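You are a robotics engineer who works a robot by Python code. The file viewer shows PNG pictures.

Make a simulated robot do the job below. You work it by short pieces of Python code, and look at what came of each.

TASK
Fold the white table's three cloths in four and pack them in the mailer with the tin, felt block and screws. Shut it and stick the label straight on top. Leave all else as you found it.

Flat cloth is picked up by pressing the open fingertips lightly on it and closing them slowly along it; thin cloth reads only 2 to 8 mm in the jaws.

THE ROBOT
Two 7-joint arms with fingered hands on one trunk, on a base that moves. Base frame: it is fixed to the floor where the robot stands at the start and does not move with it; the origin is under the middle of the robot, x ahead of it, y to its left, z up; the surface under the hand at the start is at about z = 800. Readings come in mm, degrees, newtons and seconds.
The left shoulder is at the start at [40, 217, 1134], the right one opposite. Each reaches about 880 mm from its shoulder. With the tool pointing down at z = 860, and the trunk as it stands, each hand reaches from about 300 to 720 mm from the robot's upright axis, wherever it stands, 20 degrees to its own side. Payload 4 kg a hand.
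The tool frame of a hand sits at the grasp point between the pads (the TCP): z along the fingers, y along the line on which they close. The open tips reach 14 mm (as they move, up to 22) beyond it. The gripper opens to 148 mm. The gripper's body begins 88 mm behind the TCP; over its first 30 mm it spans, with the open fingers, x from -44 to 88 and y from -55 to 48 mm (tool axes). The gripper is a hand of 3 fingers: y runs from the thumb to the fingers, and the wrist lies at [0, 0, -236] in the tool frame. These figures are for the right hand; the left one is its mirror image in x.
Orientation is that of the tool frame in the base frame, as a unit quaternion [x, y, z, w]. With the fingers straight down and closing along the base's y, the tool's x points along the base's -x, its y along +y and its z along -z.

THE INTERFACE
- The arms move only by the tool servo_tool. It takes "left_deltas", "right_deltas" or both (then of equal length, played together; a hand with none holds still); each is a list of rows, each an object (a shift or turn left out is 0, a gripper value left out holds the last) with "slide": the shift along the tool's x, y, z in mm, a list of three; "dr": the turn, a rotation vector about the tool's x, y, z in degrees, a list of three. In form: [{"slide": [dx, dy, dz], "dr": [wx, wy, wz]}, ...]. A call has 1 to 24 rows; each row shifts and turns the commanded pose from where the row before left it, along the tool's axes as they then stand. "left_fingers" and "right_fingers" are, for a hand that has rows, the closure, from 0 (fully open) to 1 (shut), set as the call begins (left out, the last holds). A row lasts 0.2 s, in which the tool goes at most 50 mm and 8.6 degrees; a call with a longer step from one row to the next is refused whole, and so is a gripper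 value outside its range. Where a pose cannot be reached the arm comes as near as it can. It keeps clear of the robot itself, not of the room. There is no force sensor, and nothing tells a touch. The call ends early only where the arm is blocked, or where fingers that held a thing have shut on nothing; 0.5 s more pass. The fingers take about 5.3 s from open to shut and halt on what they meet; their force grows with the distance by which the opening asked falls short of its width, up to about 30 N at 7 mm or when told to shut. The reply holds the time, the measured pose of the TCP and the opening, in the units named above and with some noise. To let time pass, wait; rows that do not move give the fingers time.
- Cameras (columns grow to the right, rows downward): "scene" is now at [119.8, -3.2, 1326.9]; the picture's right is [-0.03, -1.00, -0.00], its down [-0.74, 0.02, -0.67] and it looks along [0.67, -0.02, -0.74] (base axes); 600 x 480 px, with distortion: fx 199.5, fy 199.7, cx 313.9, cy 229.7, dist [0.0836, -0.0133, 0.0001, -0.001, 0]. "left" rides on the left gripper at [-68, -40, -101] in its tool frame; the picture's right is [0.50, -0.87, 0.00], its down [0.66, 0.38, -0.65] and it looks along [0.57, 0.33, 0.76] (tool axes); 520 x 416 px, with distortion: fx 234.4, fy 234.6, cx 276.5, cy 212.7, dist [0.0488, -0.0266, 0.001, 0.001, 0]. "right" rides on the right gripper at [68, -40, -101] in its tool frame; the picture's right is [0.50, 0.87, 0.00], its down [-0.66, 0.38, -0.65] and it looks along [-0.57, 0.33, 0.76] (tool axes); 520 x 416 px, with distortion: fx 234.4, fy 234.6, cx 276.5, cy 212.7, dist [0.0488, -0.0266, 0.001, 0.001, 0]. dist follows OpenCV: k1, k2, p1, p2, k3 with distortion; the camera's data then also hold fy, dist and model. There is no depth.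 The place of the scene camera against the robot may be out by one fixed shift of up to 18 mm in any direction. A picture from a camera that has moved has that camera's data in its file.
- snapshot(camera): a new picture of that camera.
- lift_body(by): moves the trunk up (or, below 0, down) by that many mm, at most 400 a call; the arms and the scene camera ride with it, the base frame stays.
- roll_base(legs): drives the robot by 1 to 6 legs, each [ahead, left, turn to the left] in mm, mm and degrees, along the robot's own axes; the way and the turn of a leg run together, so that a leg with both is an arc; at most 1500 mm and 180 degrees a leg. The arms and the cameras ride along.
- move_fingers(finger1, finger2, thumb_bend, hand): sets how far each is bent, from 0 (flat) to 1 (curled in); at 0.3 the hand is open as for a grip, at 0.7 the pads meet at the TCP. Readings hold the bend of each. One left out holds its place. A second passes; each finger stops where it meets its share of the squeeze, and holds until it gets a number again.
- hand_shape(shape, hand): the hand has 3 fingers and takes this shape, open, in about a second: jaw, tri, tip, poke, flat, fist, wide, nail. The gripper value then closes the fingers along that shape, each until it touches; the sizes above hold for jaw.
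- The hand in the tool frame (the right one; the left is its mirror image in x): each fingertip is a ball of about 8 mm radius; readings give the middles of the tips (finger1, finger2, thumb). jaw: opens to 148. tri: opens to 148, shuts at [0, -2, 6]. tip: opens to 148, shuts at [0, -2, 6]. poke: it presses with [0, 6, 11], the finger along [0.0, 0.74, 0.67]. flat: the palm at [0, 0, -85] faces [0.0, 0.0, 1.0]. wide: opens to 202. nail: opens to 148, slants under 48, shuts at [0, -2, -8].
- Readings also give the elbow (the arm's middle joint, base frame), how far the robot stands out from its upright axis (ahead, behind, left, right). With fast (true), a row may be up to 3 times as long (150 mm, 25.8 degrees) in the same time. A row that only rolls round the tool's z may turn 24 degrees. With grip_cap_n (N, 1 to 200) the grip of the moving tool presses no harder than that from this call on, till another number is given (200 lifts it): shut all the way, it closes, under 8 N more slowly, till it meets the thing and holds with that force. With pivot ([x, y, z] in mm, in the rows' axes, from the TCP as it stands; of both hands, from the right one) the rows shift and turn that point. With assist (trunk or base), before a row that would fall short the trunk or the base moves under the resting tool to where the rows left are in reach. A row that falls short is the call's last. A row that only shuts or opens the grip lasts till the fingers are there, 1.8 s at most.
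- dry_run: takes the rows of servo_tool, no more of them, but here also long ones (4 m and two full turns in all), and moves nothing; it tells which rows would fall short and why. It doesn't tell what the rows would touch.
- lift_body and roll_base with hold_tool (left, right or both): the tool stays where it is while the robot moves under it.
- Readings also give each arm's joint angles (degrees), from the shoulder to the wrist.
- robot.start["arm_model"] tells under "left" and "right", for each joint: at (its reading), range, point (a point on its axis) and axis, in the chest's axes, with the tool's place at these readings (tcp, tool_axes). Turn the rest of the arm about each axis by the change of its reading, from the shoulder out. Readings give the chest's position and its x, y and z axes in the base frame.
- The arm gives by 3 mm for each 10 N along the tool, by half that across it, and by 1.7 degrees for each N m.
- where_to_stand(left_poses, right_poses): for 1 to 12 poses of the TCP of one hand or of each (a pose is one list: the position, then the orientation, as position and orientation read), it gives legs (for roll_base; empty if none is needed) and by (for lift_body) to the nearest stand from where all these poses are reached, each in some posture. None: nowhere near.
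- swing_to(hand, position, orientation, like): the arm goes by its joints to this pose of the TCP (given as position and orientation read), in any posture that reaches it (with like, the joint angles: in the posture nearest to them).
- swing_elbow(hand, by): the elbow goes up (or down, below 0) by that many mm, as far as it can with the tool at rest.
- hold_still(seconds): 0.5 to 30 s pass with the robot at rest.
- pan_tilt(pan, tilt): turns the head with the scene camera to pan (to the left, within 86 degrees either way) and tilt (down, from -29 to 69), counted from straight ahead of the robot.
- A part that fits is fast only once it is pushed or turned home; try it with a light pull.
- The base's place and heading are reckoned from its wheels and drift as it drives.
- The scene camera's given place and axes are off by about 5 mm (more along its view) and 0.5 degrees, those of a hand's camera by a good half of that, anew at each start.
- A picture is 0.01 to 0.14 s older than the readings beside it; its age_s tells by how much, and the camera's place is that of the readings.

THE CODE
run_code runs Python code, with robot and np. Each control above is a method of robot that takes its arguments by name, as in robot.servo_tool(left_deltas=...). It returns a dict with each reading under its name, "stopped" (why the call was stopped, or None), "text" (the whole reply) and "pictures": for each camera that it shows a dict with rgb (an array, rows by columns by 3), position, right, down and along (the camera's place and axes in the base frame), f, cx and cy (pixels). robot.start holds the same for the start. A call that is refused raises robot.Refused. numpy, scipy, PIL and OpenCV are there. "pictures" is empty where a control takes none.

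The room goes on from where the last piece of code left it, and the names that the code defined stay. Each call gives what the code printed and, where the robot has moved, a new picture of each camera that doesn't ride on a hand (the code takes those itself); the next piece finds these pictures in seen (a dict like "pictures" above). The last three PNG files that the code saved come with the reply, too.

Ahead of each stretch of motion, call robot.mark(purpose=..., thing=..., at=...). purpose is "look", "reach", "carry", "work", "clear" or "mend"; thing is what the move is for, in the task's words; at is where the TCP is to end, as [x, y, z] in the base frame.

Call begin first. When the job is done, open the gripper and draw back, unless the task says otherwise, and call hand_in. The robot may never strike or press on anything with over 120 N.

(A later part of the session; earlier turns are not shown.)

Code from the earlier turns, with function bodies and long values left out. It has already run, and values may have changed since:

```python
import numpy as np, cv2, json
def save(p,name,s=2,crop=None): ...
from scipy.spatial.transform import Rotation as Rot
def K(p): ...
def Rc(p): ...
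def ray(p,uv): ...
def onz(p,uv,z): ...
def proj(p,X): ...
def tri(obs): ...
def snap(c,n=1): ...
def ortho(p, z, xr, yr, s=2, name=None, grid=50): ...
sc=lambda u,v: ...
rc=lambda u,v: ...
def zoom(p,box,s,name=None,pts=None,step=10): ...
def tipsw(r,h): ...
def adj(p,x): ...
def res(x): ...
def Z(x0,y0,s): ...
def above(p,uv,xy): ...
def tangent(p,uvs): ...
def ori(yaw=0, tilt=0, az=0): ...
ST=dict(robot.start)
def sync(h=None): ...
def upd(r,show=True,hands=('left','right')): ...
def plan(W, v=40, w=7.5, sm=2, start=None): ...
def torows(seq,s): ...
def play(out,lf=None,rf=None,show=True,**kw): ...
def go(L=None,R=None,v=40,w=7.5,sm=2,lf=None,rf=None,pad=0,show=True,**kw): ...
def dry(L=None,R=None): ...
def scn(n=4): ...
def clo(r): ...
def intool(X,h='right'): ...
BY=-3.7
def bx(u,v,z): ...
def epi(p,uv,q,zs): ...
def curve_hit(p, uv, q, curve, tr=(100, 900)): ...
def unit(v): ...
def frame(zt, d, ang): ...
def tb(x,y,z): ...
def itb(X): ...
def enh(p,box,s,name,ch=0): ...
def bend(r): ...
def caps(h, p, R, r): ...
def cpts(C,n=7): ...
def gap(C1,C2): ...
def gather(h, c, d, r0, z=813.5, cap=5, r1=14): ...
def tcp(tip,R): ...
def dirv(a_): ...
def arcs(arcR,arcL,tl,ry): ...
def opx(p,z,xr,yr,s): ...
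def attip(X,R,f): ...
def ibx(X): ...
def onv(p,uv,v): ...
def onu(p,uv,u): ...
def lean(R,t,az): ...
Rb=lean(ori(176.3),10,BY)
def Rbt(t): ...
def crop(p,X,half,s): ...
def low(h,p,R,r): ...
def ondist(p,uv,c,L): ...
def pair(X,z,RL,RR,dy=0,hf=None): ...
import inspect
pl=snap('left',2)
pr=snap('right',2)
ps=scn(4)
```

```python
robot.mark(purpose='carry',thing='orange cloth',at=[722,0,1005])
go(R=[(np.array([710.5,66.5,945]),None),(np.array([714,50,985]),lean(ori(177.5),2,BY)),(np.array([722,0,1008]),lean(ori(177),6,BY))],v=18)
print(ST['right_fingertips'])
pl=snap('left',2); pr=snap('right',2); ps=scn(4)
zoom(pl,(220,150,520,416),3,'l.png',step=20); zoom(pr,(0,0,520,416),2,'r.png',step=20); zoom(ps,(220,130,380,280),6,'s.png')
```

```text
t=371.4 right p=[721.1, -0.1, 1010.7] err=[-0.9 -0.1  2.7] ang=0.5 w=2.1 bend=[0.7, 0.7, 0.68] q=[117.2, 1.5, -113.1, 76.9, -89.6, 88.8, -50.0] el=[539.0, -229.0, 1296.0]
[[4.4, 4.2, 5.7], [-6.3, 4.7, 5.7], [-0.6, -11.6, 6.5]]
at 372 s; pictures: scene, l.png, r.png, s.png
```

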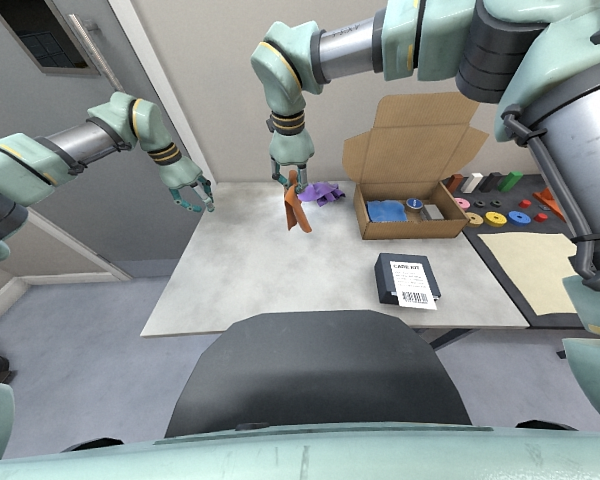

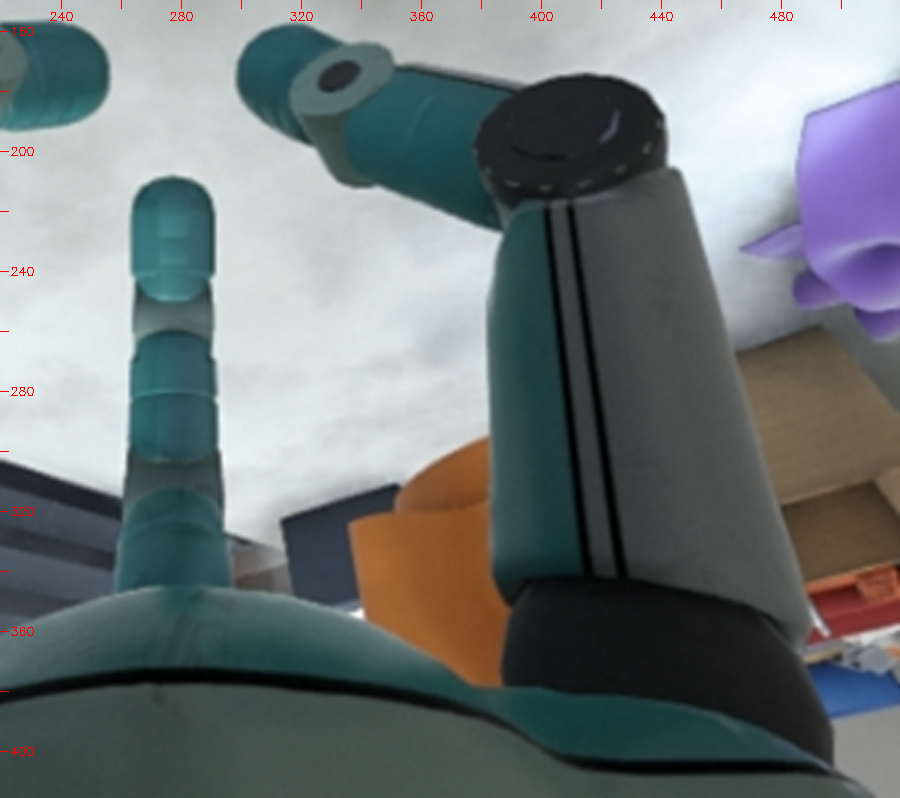

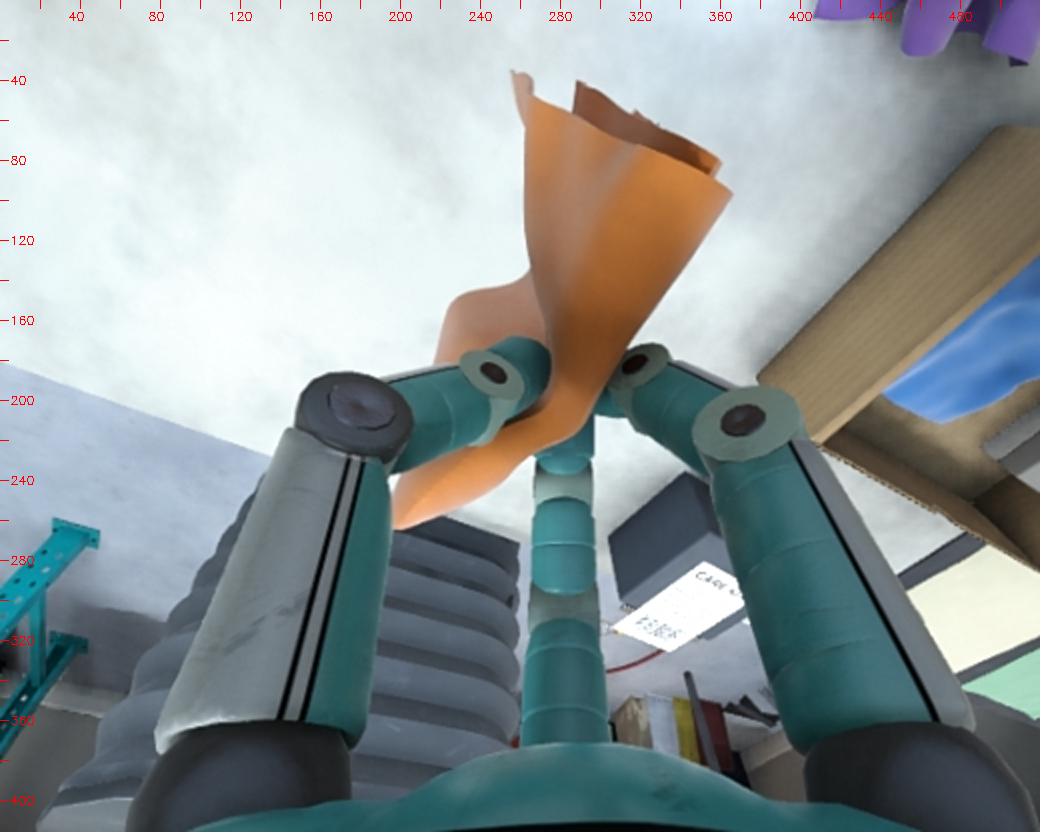

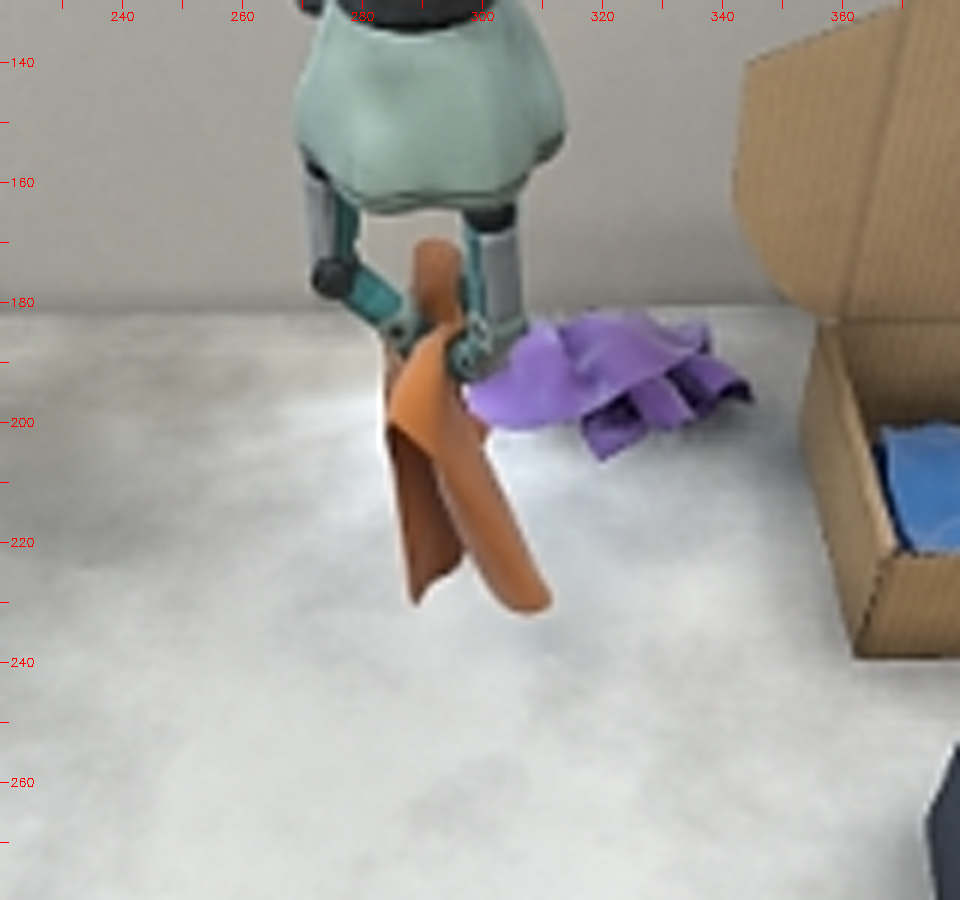

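```python
print('L leaf near bottom', tri([(ps,(289,230)),(pl,(336,323))]))
print('R leaf near bottom', tri([(ps,(310,230.5)),(pl,(352,318))]), tri([(ps,(310,230.5)),(pr,(226,150))]))
print('near top', tri([(ps,(284,200)),(pr,(198,264))]))
print('far top', tri([(ps,(289,170)),(pr,(366,97))]), tri([(ps,(295.5,170)),(pr,(266,48))]))
print('far bottom R', tri([(ps,(300.5,201)),(pr,(257,36))]))
for uv in [(288,41),(257,36),(360,82)]:
    print(uv,[onz(pr,[uv],z)[0].round() for z in (880,895,910)])
ortho(ps,818,(660,900),(-530,-190),3,'o.png',grid=50)
zoom(ps,(345,170,475,250),8,'s.png')
```

```text
L leaf near bottom (array([672.9,  28.4, 897. ]), [[-0.2, 0.4], [0.9, 0.4]])
R leaf near bottom (array([674.6, -29.3, 881.8]), [[-0.7, 1.5], [3.0, 1.6]]) (array([681.2,  -0.8, 880.2]), [[-10.7, 0.9], [27.3, 13.5]])
near top (array([ 662.5,   26.5, 1015.6]), [[0.9, -0.1], [-3.3, -0.7]])
far top (array([ 780.4,    6.2, 1025.1]), [[2.9, -1.9], [-26.0, -5.9]]) (array([ 779.9,   15.8, 1018.5]), [[-7.0, 0.6], [47.1, 28.1]])
far bottom R (array([780.8,  14.6, 911. ]), [[-8.2, 0.3], [31.7, 21.4]])
(288, 41) [array([790.,  17., 880.]), array([789.,  18., 895.]), array([789.,  20., 910.])]
(257, 36) [array([781.,  41., 880.]), array([781.,  40., 895.]), array([781.,  40., 910.])]
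(360, 82) [array([794., -55., 880.]), array([793., -49., 895.]), array([792., -43., 910.])]
at 372 s; pictures: o.png, s.png
```

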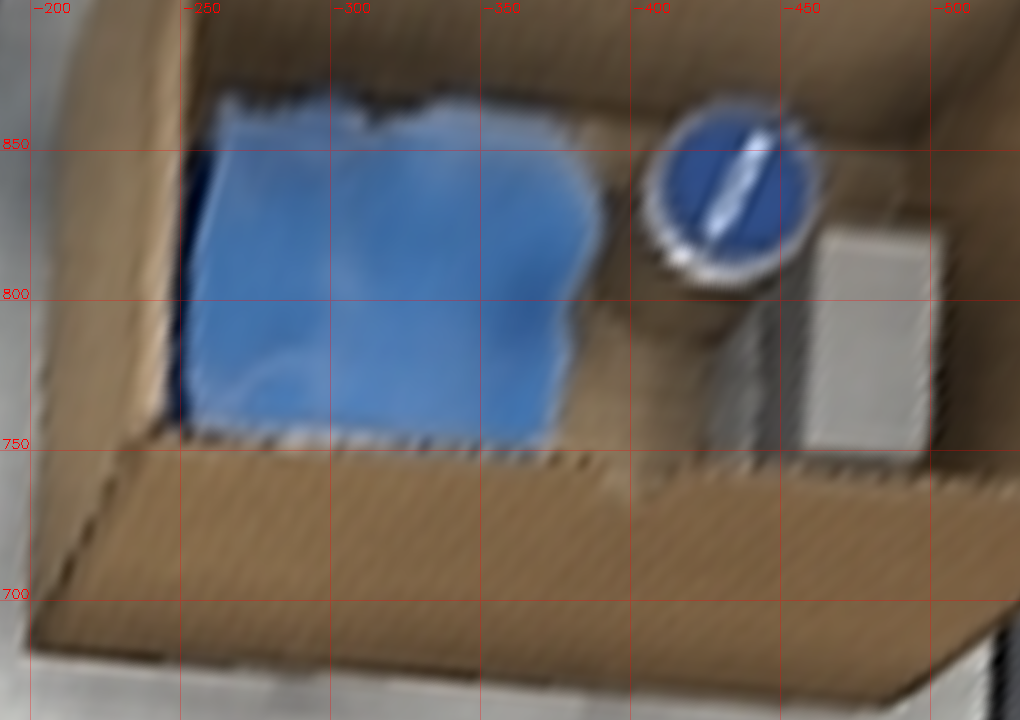

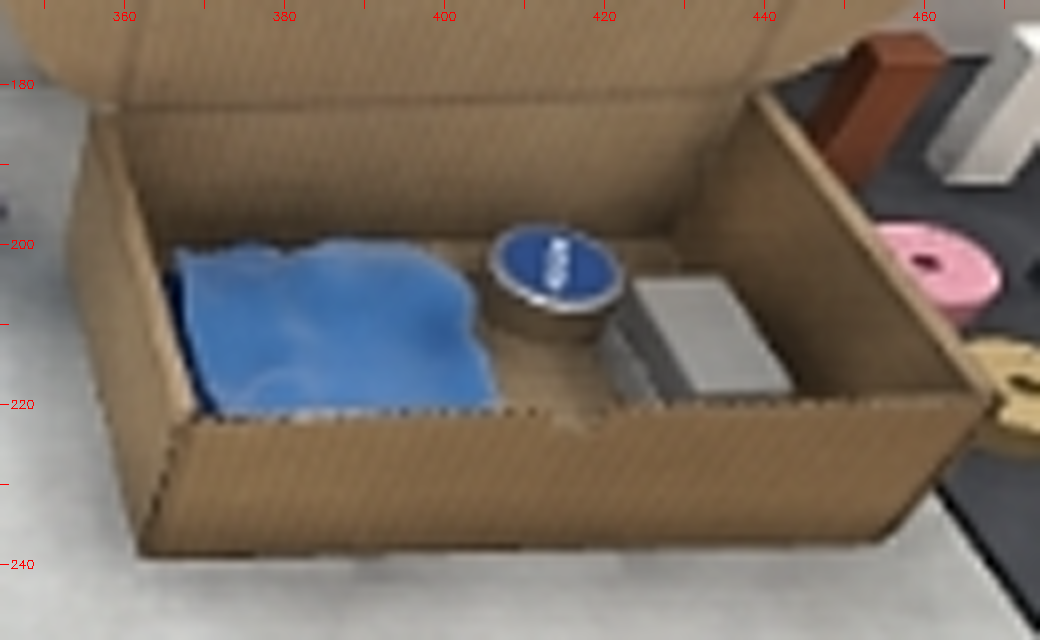

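```python
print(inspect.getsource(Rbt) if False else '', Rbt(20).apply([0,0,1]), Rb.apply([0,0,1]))
P=[(np.array([745,-80,1012.]),Rb),(bx(-10,215,1002),Rb),(bx(-6,175,970),Rb),(bx(-4,140,957),Rbt(4)),(bx(-3,110,945),Rbt(12)),(bx(-3,85,925),Rbt(20)),(bx(-3,62,902),Rbt(26))]
r=dry(None,P); print(r['text'][:300])
robot.mark(purpose='carry',thing='orange cloth',at=bx(-2,-10,845).round().tolist())
go(R=P,v=[30,28,22,18,16,15,15])
pl=snap('left',2); pr=snap('right',2); ps=scn(4)
zoom(pr,(0,0,520,416),2,'r.png',step=20); zoom(ps,(320,140,470,260),7,'s.png')
```

```text
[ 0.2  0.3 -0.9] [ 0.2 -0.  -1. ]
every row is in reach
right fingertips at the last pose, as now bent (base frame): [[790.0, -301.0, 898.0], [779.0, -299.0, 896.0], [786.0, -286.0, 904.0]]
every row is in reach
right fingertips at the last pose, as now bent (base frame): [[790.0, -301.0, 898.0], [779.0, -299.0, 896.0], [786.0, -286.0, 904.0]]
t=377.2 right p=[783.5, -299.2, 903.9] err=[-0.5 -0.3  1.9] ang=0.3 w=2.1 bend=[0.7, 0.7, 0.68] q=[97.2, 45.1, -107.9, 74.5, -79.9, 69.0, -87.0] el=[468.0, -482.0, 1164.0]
at 377 s; pictures: scene, r.png, s.png
```

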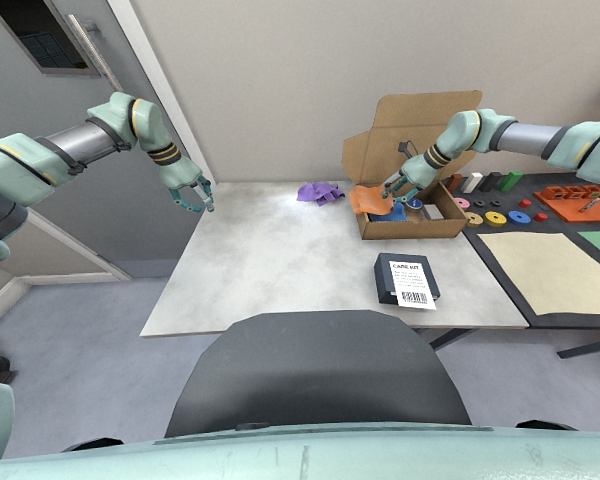

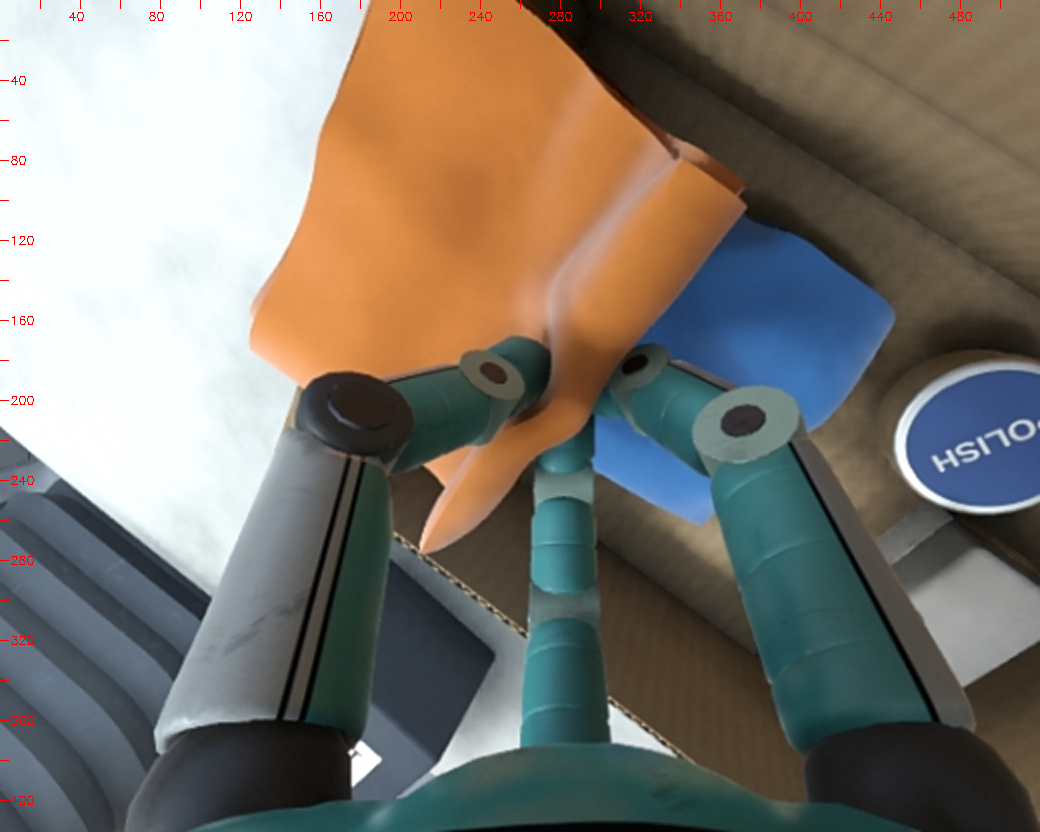

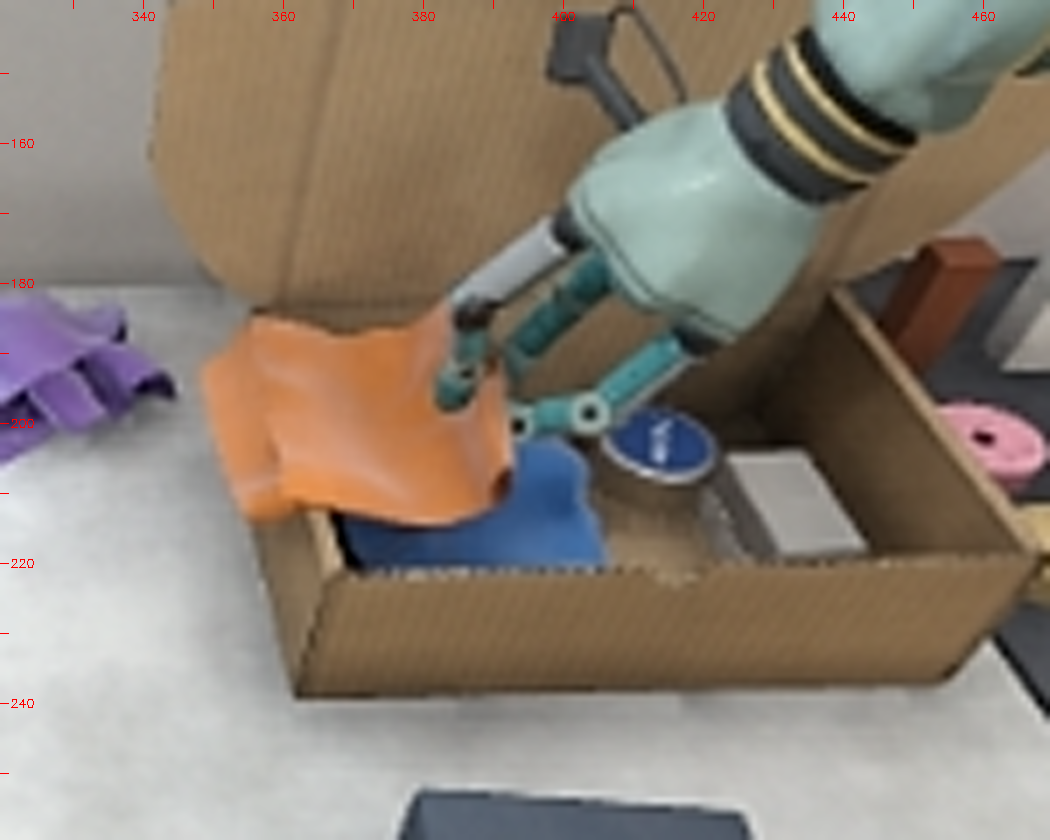

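```python
P=[(bx(-2,35,884),Rbt(27)),(bx(-2,10,866),Rbt(27)),(bx(-2,-16,846),Rbt(27))]
for h,p,R in [('right',P[-1][0],P[-1][1])]:
    for a,b,rad in caps(h,p,R,21)[:9]: print(ibx(a).round(),ibx(b).round(),rad)
go(R=P,v=12)
pr=snap('right',2); ps=scn(4)
zoom(pr,(0,0,520,416),2,'r.png',step=20); zoom(ps,(320,140,470,260),7,'s.png')
```

```text
[[ 16. -78. 923.]] [[ 39. -61. 873.]] 11
[[ 39. -61. 873.]] [[ 29. -40. 850.]] 10
[[ 29. -40. 850.]] [[ 17. -24. 839.]] 8.5
[[-52. -72. 912.]] [[-56. -54. 858.]] 11
[[-56. -54. 858.]] [[-36. -34. 840.]] 10
[[-36. -34. 840.]] [[-19. -21. 833.]] 8.5
[[-18. -22. 945.]] [[ -8.  17. 904.]] 11
[[ -8.  17. 904.]] [[ -4.  14. 871.]] 10
[[ -4.  14. 871.]] [[ -1.   5. 850.]] 8.5
t=379.9 right p=[780.0, -377.3, 848.2] err=[ 0.  -0.5  2.2] ang=0.3 w=2.1 bend=[0.7, 0.7, 0.68] q=[89.0, 47.9, -105.7, 62.0, -75.5, 71.4, -105.1] el=[457.0, -494.0, 1126.0]
at 380 s; pictures: scene, r.png, s.png
```

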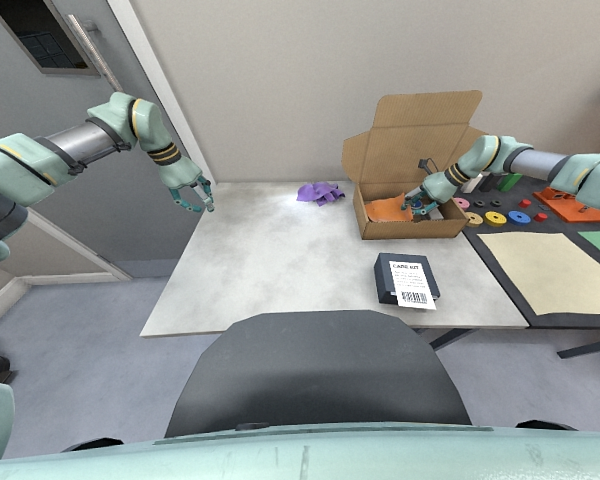

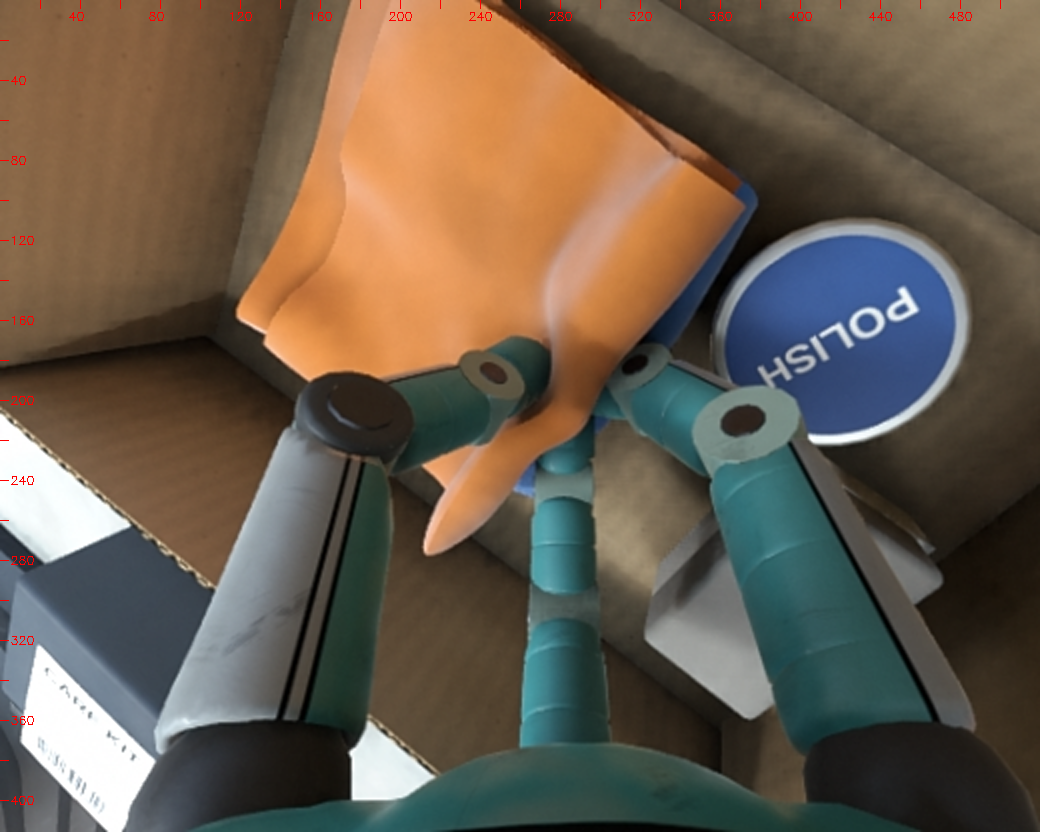

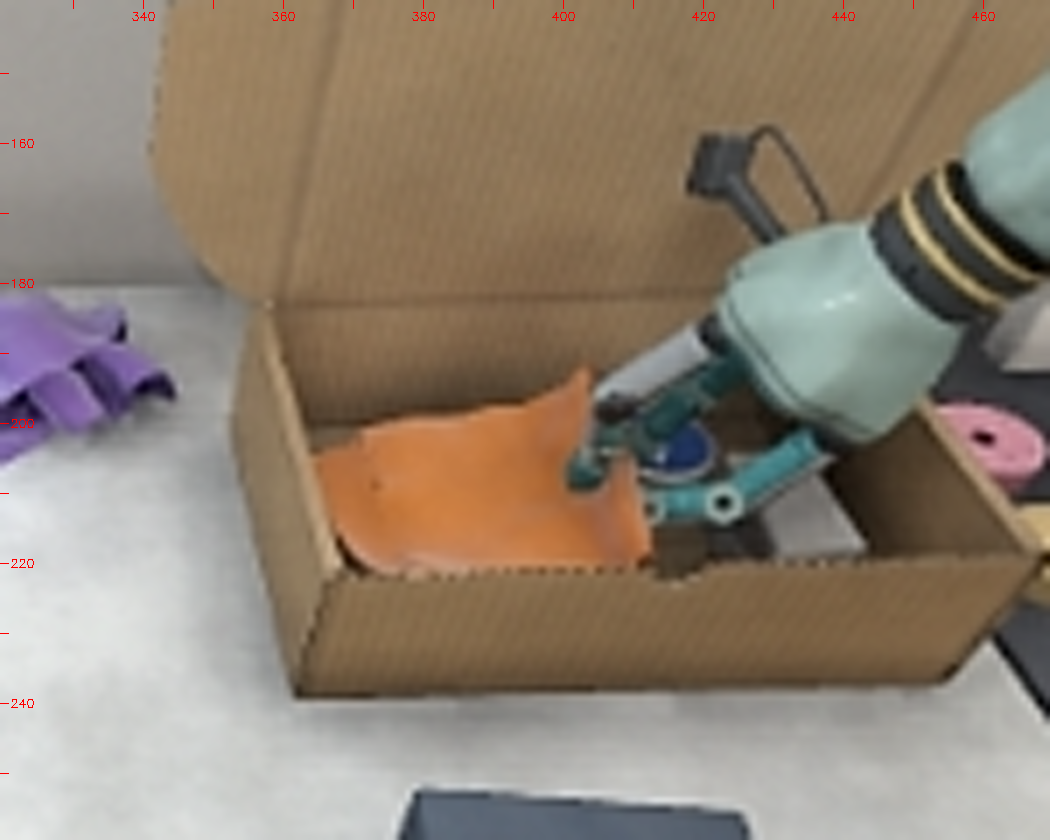

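```python
for uv in [(118,156),(132,172),(160,90),(172,90),(172,4),(192,4),(250,2),(378,100),(265,246)]:
    print(uv, ibx(onz(pr,[uv],824)[0]).round())
print('floor corner', ibx(onz(pr,[(104,168)],803)[0]).round(), ibx(onz(pr,[(147,10)],803)[0]).round())
print(tri([(ps,(364.5,205)),(pr,(176,-6))]))
```

```text
(118, 156) [[-59. 109. 824.]]
(132, 172) [[-64.  94. 824.]]
(160, 90) [[  4.  91. 824.]]
(172, 90) [[  8.  82. 824.]]
(172, 4) [[ 50.  99. 824.]]
(192, 4) [[ 55.  86. 824.]]
(250, 2) [[ 70.  54. 824.]]
(378, 100) [[ 65. -30. 824.]]
(265, 246) [[-46. -24. 824.]]
floor corner [[-96. 142. 803.]] [[ 38. 136. 803.]]
(array([ 846.8, -254.5,  812.5]), [[0.3, 0.4], [-1.7, -3.9]])
at 380 s; pictures: none, as the robot has not moved
```

```python
ps=scn(10); pl=snap('left',5)
zoom(ps,(288,172,354,214),15,'s.png',step=5)
zoom(pl,(440,150,520,290),7,'l.png',step=10)
ortho(ps,805,(820,1060),(-220,40),4,'o.png',grid=20)
```

```text
at 380 s; pictures: s.png, l.png, o.png
```

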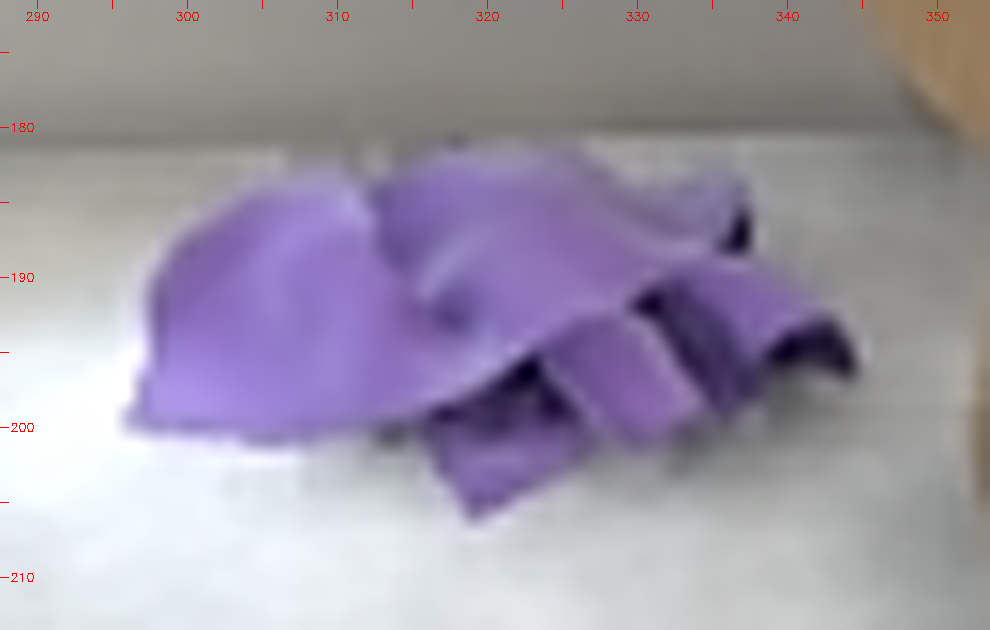

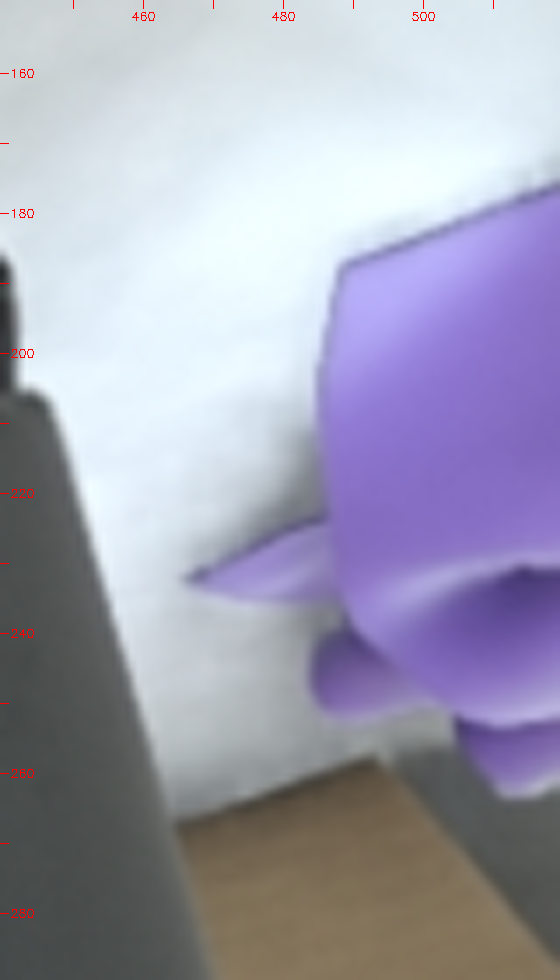

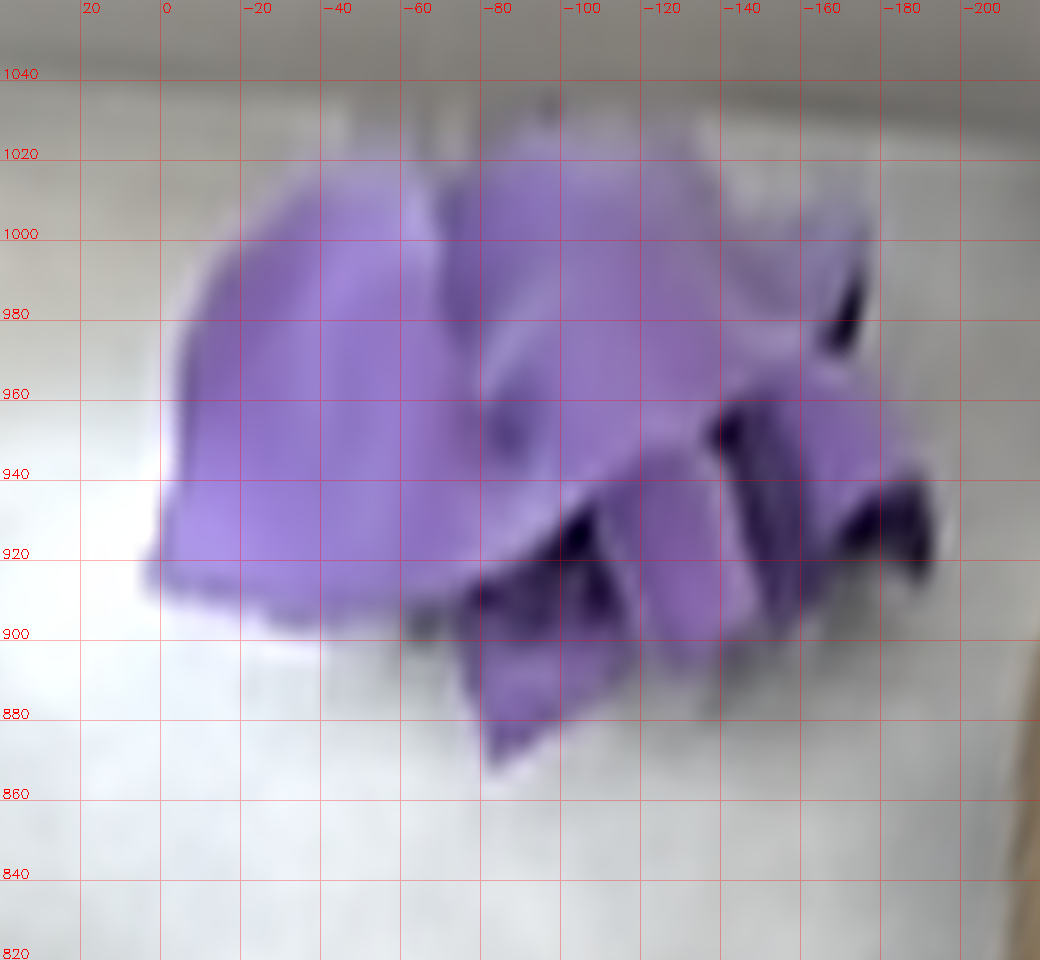

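```python
print('A',tri([(ps,(295.8,199.7)),(pl,(488,187.2))]), onz(pl,[(488,187.2)],802))
print('B',tri([(ps,(319,206.2)),(pl,(465.5,232.5))]), onz(pl,[(465.5,232.5)],802))
print('A edges', onz(pl,[(519,175.5),(485,203),(486,220),(488,232)],802))
print('scene', onz(ps,[(297.5,193),(305,201),(312,200)],802))
def relrot(): pass
for h,tgt,az0 in [('left',np.array([912,-15,814.]),-18),('right',np.array([880,-88,814.]),11)]:
    for t in (8,11,14,17,20,23):
        R=ori(30 if h=='left' else 100,t,az0)
        P=[(tgt+[-40,0,150],R),(tgt,R)]
        r=dry(P,None) if h=='left' else dry(None,[(bx(-25,20,985),Rb)]+P)
        print(h,t,r['text'][:110].replace('\n',' | '))
for r_ in (9,14,22,30):
    print(r_,[(a.round(1).tolist(),b.round(1).tolist(),rad) for a,b,rad in caps('left',np.zeros(3),Rot.identity(),r_)[6:9]])
```

```text
A (array([917.2,   4.6, 801.9]), [[-0.1, 0.4], [1.6, 0.4]]) [[915.8   7.1 802. ]]
B (array([871.5, -83.3, 801.4]), [[-0.1, 0.2], [0.7, 0.2]]) [[870.8 -80.4 802. ]]
A edges [[ 947.7   -1.1  802. ]
 [ 907.   -24.8  802. ]
 [ 900.4  -70.4  802. ]
 [ 896.4 -109.7  802. ]]
scene [[961.4  -4.5 802. ]
 [908.  -31.8 802. ]
 [911.4 -60.  802. ]]
left hand would fall short: row 2 (row 2: the arm is stretched; short by 117.0 mm and 0.0 degrees; no clear posture reaches the last pose from here; it does with the base 100.0 mm ahead and 0.0 to the left; it does with the tool turned by [-7.0, -29.0, 0.0] degrees about the base axes; with assist the robot looks for a place from which the rows are in reach)
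left fingertips at the last pose, as now bent (base frame): [[923.0, 6.0, 810.0], [891.0, -13.0, 807.0], [924.0, -32.0, 812.0]]
left 8 left hand would fall short: row 2 (row 2: the arm is stretched; short by 117.0 mm and 0.0 degrees; no clear po
left hand would fall short: row 2 (row 2: the arm is stretched; short by 68.0 mm and 0.0 degrees; no clear posture reaches the last pose from here; it does with the base 100.0 mm ahead and 0.0 to the left; it does with the tool turned by [-7.0, -29.0, 1.0] degrees about the base axes; with assist the robot looks for a place from which the rows are in reach)
left fingertips at the last pose, as now bent (base frame): [[923.0, 6.0, 810.0], [891.0, -14.0, 806.0], [924.0, -32.0, 813.0]]
left 11 left hand would fall short: row 2 (row 2: the arm is stretched; short by 68.0 mm and 0.0 degrees; no clear pos
left hand would fall short: row 2 (row 2: the arm is stretched; short by 32.0 mm and 0.0 degrees; no clear posture reaches the last pose from here; it does with the base 100.0 mm ahead and 0.0 to the left; it does with the tool turned by [-25.0, -16.0, -5.0] degrees about the base axes; with assist the robot looks for a place from which the rows are in reach)
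left fingertips at the last pose, as now bent (base frame): [[924.0, 6.0, 811.0], [892.0, -14.0, 805.0], [924.0, -32.0, 814.0]]
left 14 left hand would fall short: row 2 (row 2: the arm is stretched; short by 32.0 mm and 0.0 degrees; no clear pos
every row is in reach
left fingertips at the last pose, as now bent (base frame): [[924.0, 6.0, 811.0], [892.0, -14.0, 804.0], [924.0, -32.0, 815.0]]
left 17 every row is in reach | left fingertips at the last pose, as now bent (base frame): [[924.0, 6.0, 811.0], [892.0
every row is in reach
left fingertips at the last pose, as now bent (base frame): [[924.0, 6.0, 811.0], [893.0, -14.0, 803.0], [924.0, -32.0, 816.0]]
left 20 every row is in reach | left fingertips at the last pose, as now bent (base frame): [[924.0, 6.0, 811.0], [893.0
every row is in reach
left fingertips at the last pose, as now bent (base frame): [[924.0, 6.0, 812.0], [894.0, -14.0, 802.0], [924.0, -32.0, 817.0]]
left 23 every row is in reach | left fingertips at the last pose, as now bent (base frame): [[924.0, 6.0, 812.0], [894.0
right hand would fall short: row 3 (row 3: the arm is stretched; short by 26.0 mm and 0.0 degrees; no clear posture reaches the last pose from here; it does with the base 100.0 mm ahead and 0.0 to the left; it does with the tool turned by [3.0, -15.0, 0.0] degrees about the base axes; with assist the robot looks for a place from which the rows are in reach)
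right fingertips at the last pose, as now bent (base frame): [[877.0, -93.0, 810.0], [875.0, -83.0, 810.0], [892.0, -86.0, 812.0]]
right 8 right hand would fall short: row 3 (row 3: the arm is stretched; short by 26.0 mm and 0.0 degrees; no clear po
every row is in reach
right fingertips at the last pose, as now bent (base frame): [[878.0, -93.0, 810.0], [876.0, -83.0, 810.0], [892.0, -86.0, 813.0]]
right 11 every row is in reach | right fingertips at the last pose, as now bent (base frame): [[878.0, -93.0, 810.0], [87
every row is in reach
right fingertips at the last pose, as now bent (base frame): [[878.0, -93.0, 810.0], [876.0, -83.0, 810.0], [892.0, -86.0, 814.0]]
right 14 every row is in reach | right fingertips at the last pose, as now bent (base frame): [[878.0, -93.0, 810.0], [87
every row is in reach
right fingertips at the last pose, as now bent (base frame): [[878.0, -93.0, 810.0], [876.0, -82.0, 810.0], [893.0, -86.0, 814.0]]
right 17 every row is in reach | right fingertips at the last pose, as now bent (base frame): [[878.0, -93.0, 810.0], [87
every row is in reach
right fingertips at the last pose, as now bent (base frame): [[879.0, -93.0, 810.0], [877.0, -82.0, 810.0], [893.0, -86.0, 815.0]]
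right 20 every row is in reach | right fingertips at the last pose, as now bent (base frame): [[879.0, -93.0, 810.0], [87
every row is in reach
right fingertips at the last pose, as now bent (base frame): [[879.0, -93.0, 809.0], [877.0, -82.0, 810.0], [893.0, -86.0, 816.0]]
right 23 every row is in reach | right fingertips at the last pose, as now bent (base frame): [[879.0, -93.0, 809.0], [87
9 [([-0.0, -40.0, -92.0], [-0.0, -50.5, -35.1], 11), ([-0.0, -50.5, -35.1], [-0.0, -26.9, -9.0], 10), ([-0.0, -26.9, -9.0], [-0.0, -9.0, 6.0], 8.5)]
14 [([-0.0, -40.0, -92.0], [-0.0, -52.8, -35.8], 11), ([-0.0, -52.8, -35.8], [-0.0, -31.5, -9.0], 10), ([-0.0, -31.5, -9.0], [-0.0, -14.0, 6.0], 8.5)]
22 [([-0.0, -40.0, -92.0], [-0.0, -56.5, -37.0], 11), ([-0.0, -56.5, -37.0], [-0.0, -38.9, -9.0], 10), ([-0.0, -38.9, -9.0], [-0.0, -22.0, 6.0], 8.5)]
30 [([-0.0, -40.0, -92.0], [-0.0, -60.2, -38.1], 11), ([-0.0, -60.2, -38.1], [-0.0, -46.3, -9.0], 10), ([-0.0, -46.3, -9.0], [-0.0, -30.0, 6.0], 8.5)]
at 380 s; pictures: scene
```

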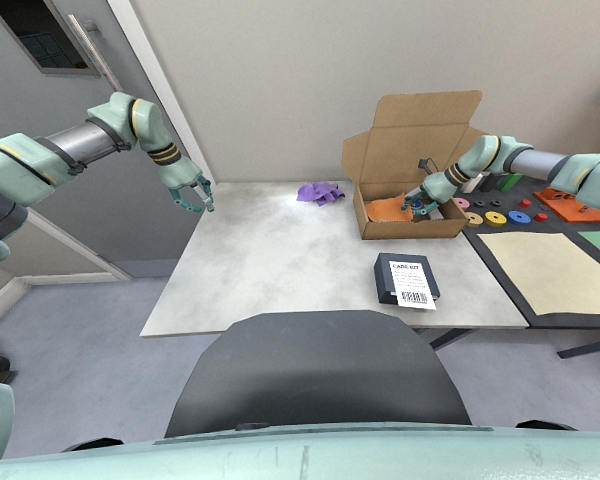

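```python
RW=(np.array([700,-255,1000.]),ori(140,28,90))
robot.mark(purpose='clear',thing='orange cloth',at=RW[0].tolist())
go(R=[(bx(-2,-20,847),Rbt(27)),(bx(-3,-29,856),Rbt(27))],v=3,sm=0,rf=clo(21))
go(R=[(bx(-5,-36,885),Rbt(26)),(bx(-25,0,960),Rbt(24)),RW],v=[14,28,32])
pr=snap('right',2); ps=scn(6)
zoom(pr,(0,0,520,416),2,'r.png',step=20); zoom(ps,(340,160,470,250),8,'s.png')
```

```text
t=381.4 right p=[777.8, -389.8, 858.3] err=[-0.3 -0.1  2.3] ang=0.3 w=26.6 bend=[0.63, 0.63, 0.63] q=[90.0, 48.8, -105.8, 61.1, -75.6, 73.6, -107.0] el=[453.0, -498.0, 1131.0]
t=385.3 right p=[699.2, -255.8, 1002.0] err=[-0.8 -0.8  2. ] ang=0.2 w=26.6 bend=[0.63, 0.63, 0.63] q=[110.3, 47.8, -109.3, 87.2, -76.7, 85.4, -46.7] el=[444.0, -493.0, 1222.0]
at 385 s; pictures: scene, r.png, s.png
```

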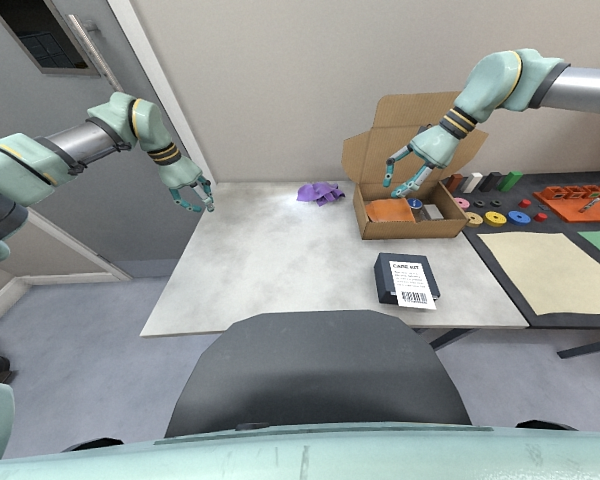

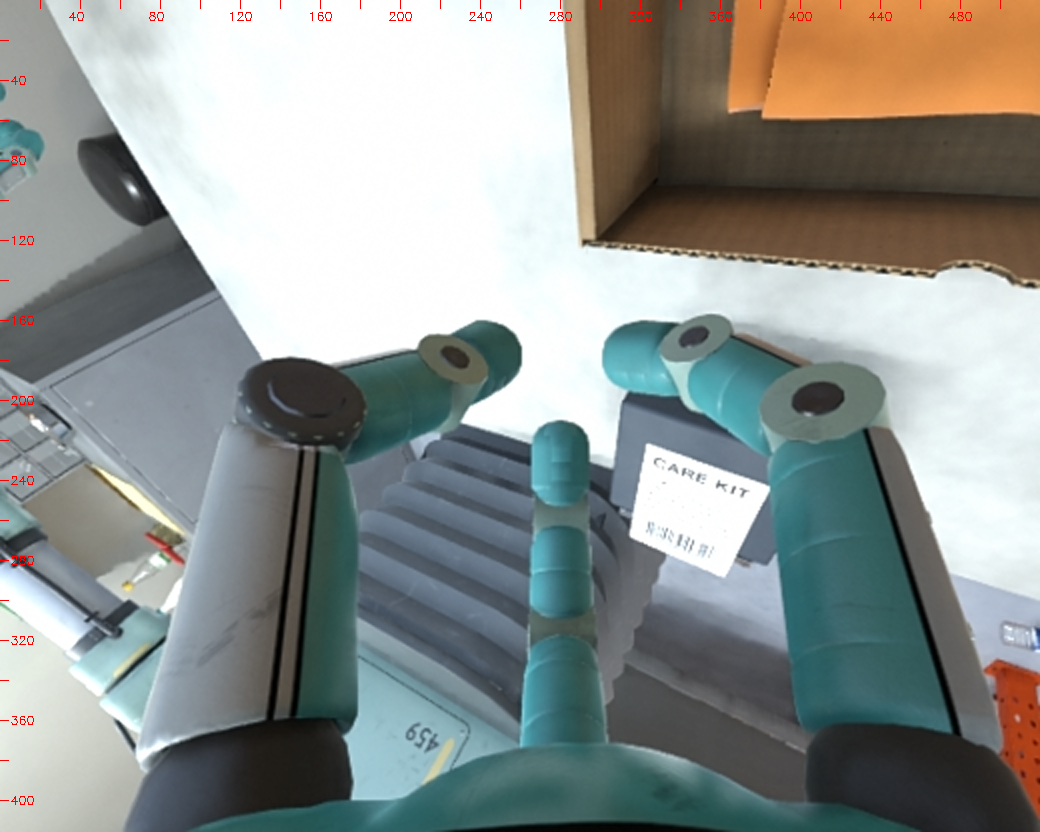

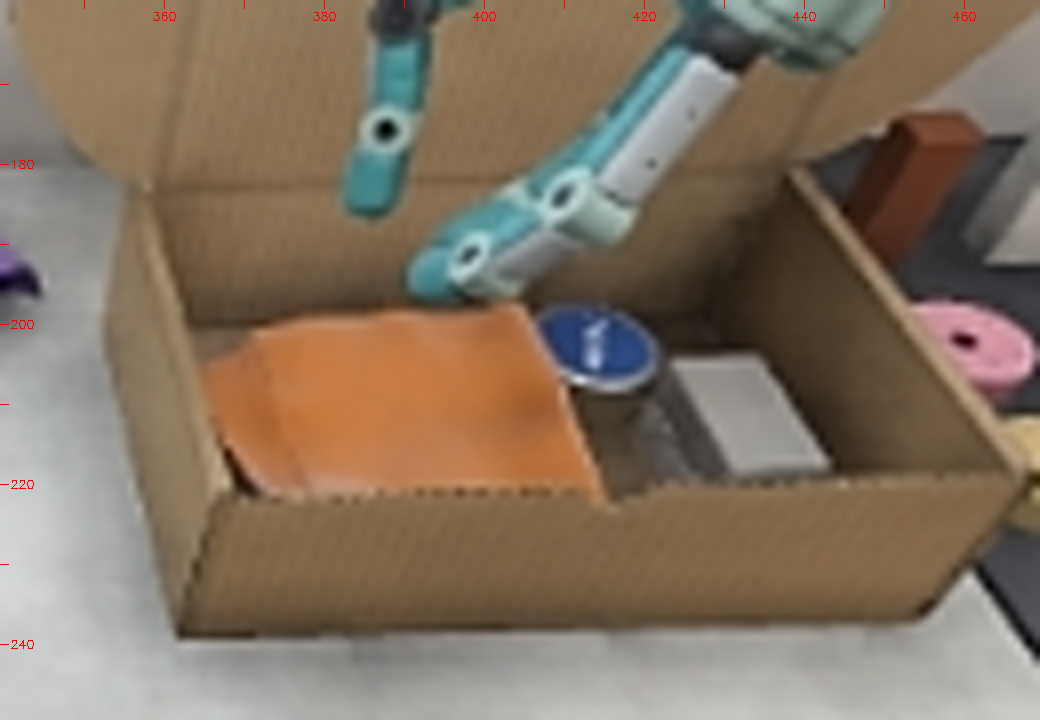

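```python
def ftips(h,r):
    s=-1 if h=='left' else 1
    return np.array([[s*0.866*r,0.5*r,6],[-s*0.866*r,0.5*r,6],[0,-r,6]])
RG=ori(190,25,-20)
T2=np.array([921.3,-32.2,806.8])
pg=attip(T2,RG,ftips('left',25)[0]); print(pg, pg+RG.apply(ftips('left',25)))
P=[(np.array([850,130,915.]),ori(135,16,-35)),(pg+[-8,3,48],RG)]
r=dry(P+[(pg,RG)],None); print(r['text'][:300])
if 'every row is in reach' in r['text']:
    robot.mark(purpose='reach',thing='purple cloth',at=pg.round().tolist())
    go(L=P,v=30,lf=clo(25))
    pl=snap('left',3); ps=scn(4)
    zoom(pl,(0,0,520,416),2,'l.png',step=20,pts=proj(pl,pg+RG.apply(ftips('left',25))-[0,0,6])); ortho(pl,802,(870,1010),(-110,50),6,'o.png',grid=20)
    print(tipsw(ST,'left'))
```

```text
[937.  -14.9 817.5] [[921.3 -32.2 806.8]
 [960.6 -23.5 822.6]
 [936.1   8.5 806.8]]
every row is in reach
left fingertips at the last pose, as now bent (base frame): [[923.0, -28.0, 809.0], [958.0, -20.0, 823.0], [936.0, 8.0, 809.0]]
every row is in reach
left fingertips at the last pose, as now bent (base frame): [[923.0, -28.0, 809.0], [958.0, -20.0, 823.0], [936.0, 8.0, 809.0]]
t=390.1 left p=[928.4, -9.4, 867.7] err=[-0.6  2.5  2.2] ang=0.7 w=33.9 bend=[0.61, 0.61, 0.61] q=[78.7, 4.2, -69.9, 42.4, -144.3, 83.6, 116.9] el=[598.0, 181.0, 1077.0]
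[[913.4 -26.7 857. ]
 [952.1 -18.1 872.7]
 [927.8  13.7 857.5]]
at 390 s; pictures: scene, l.png, o.png
```

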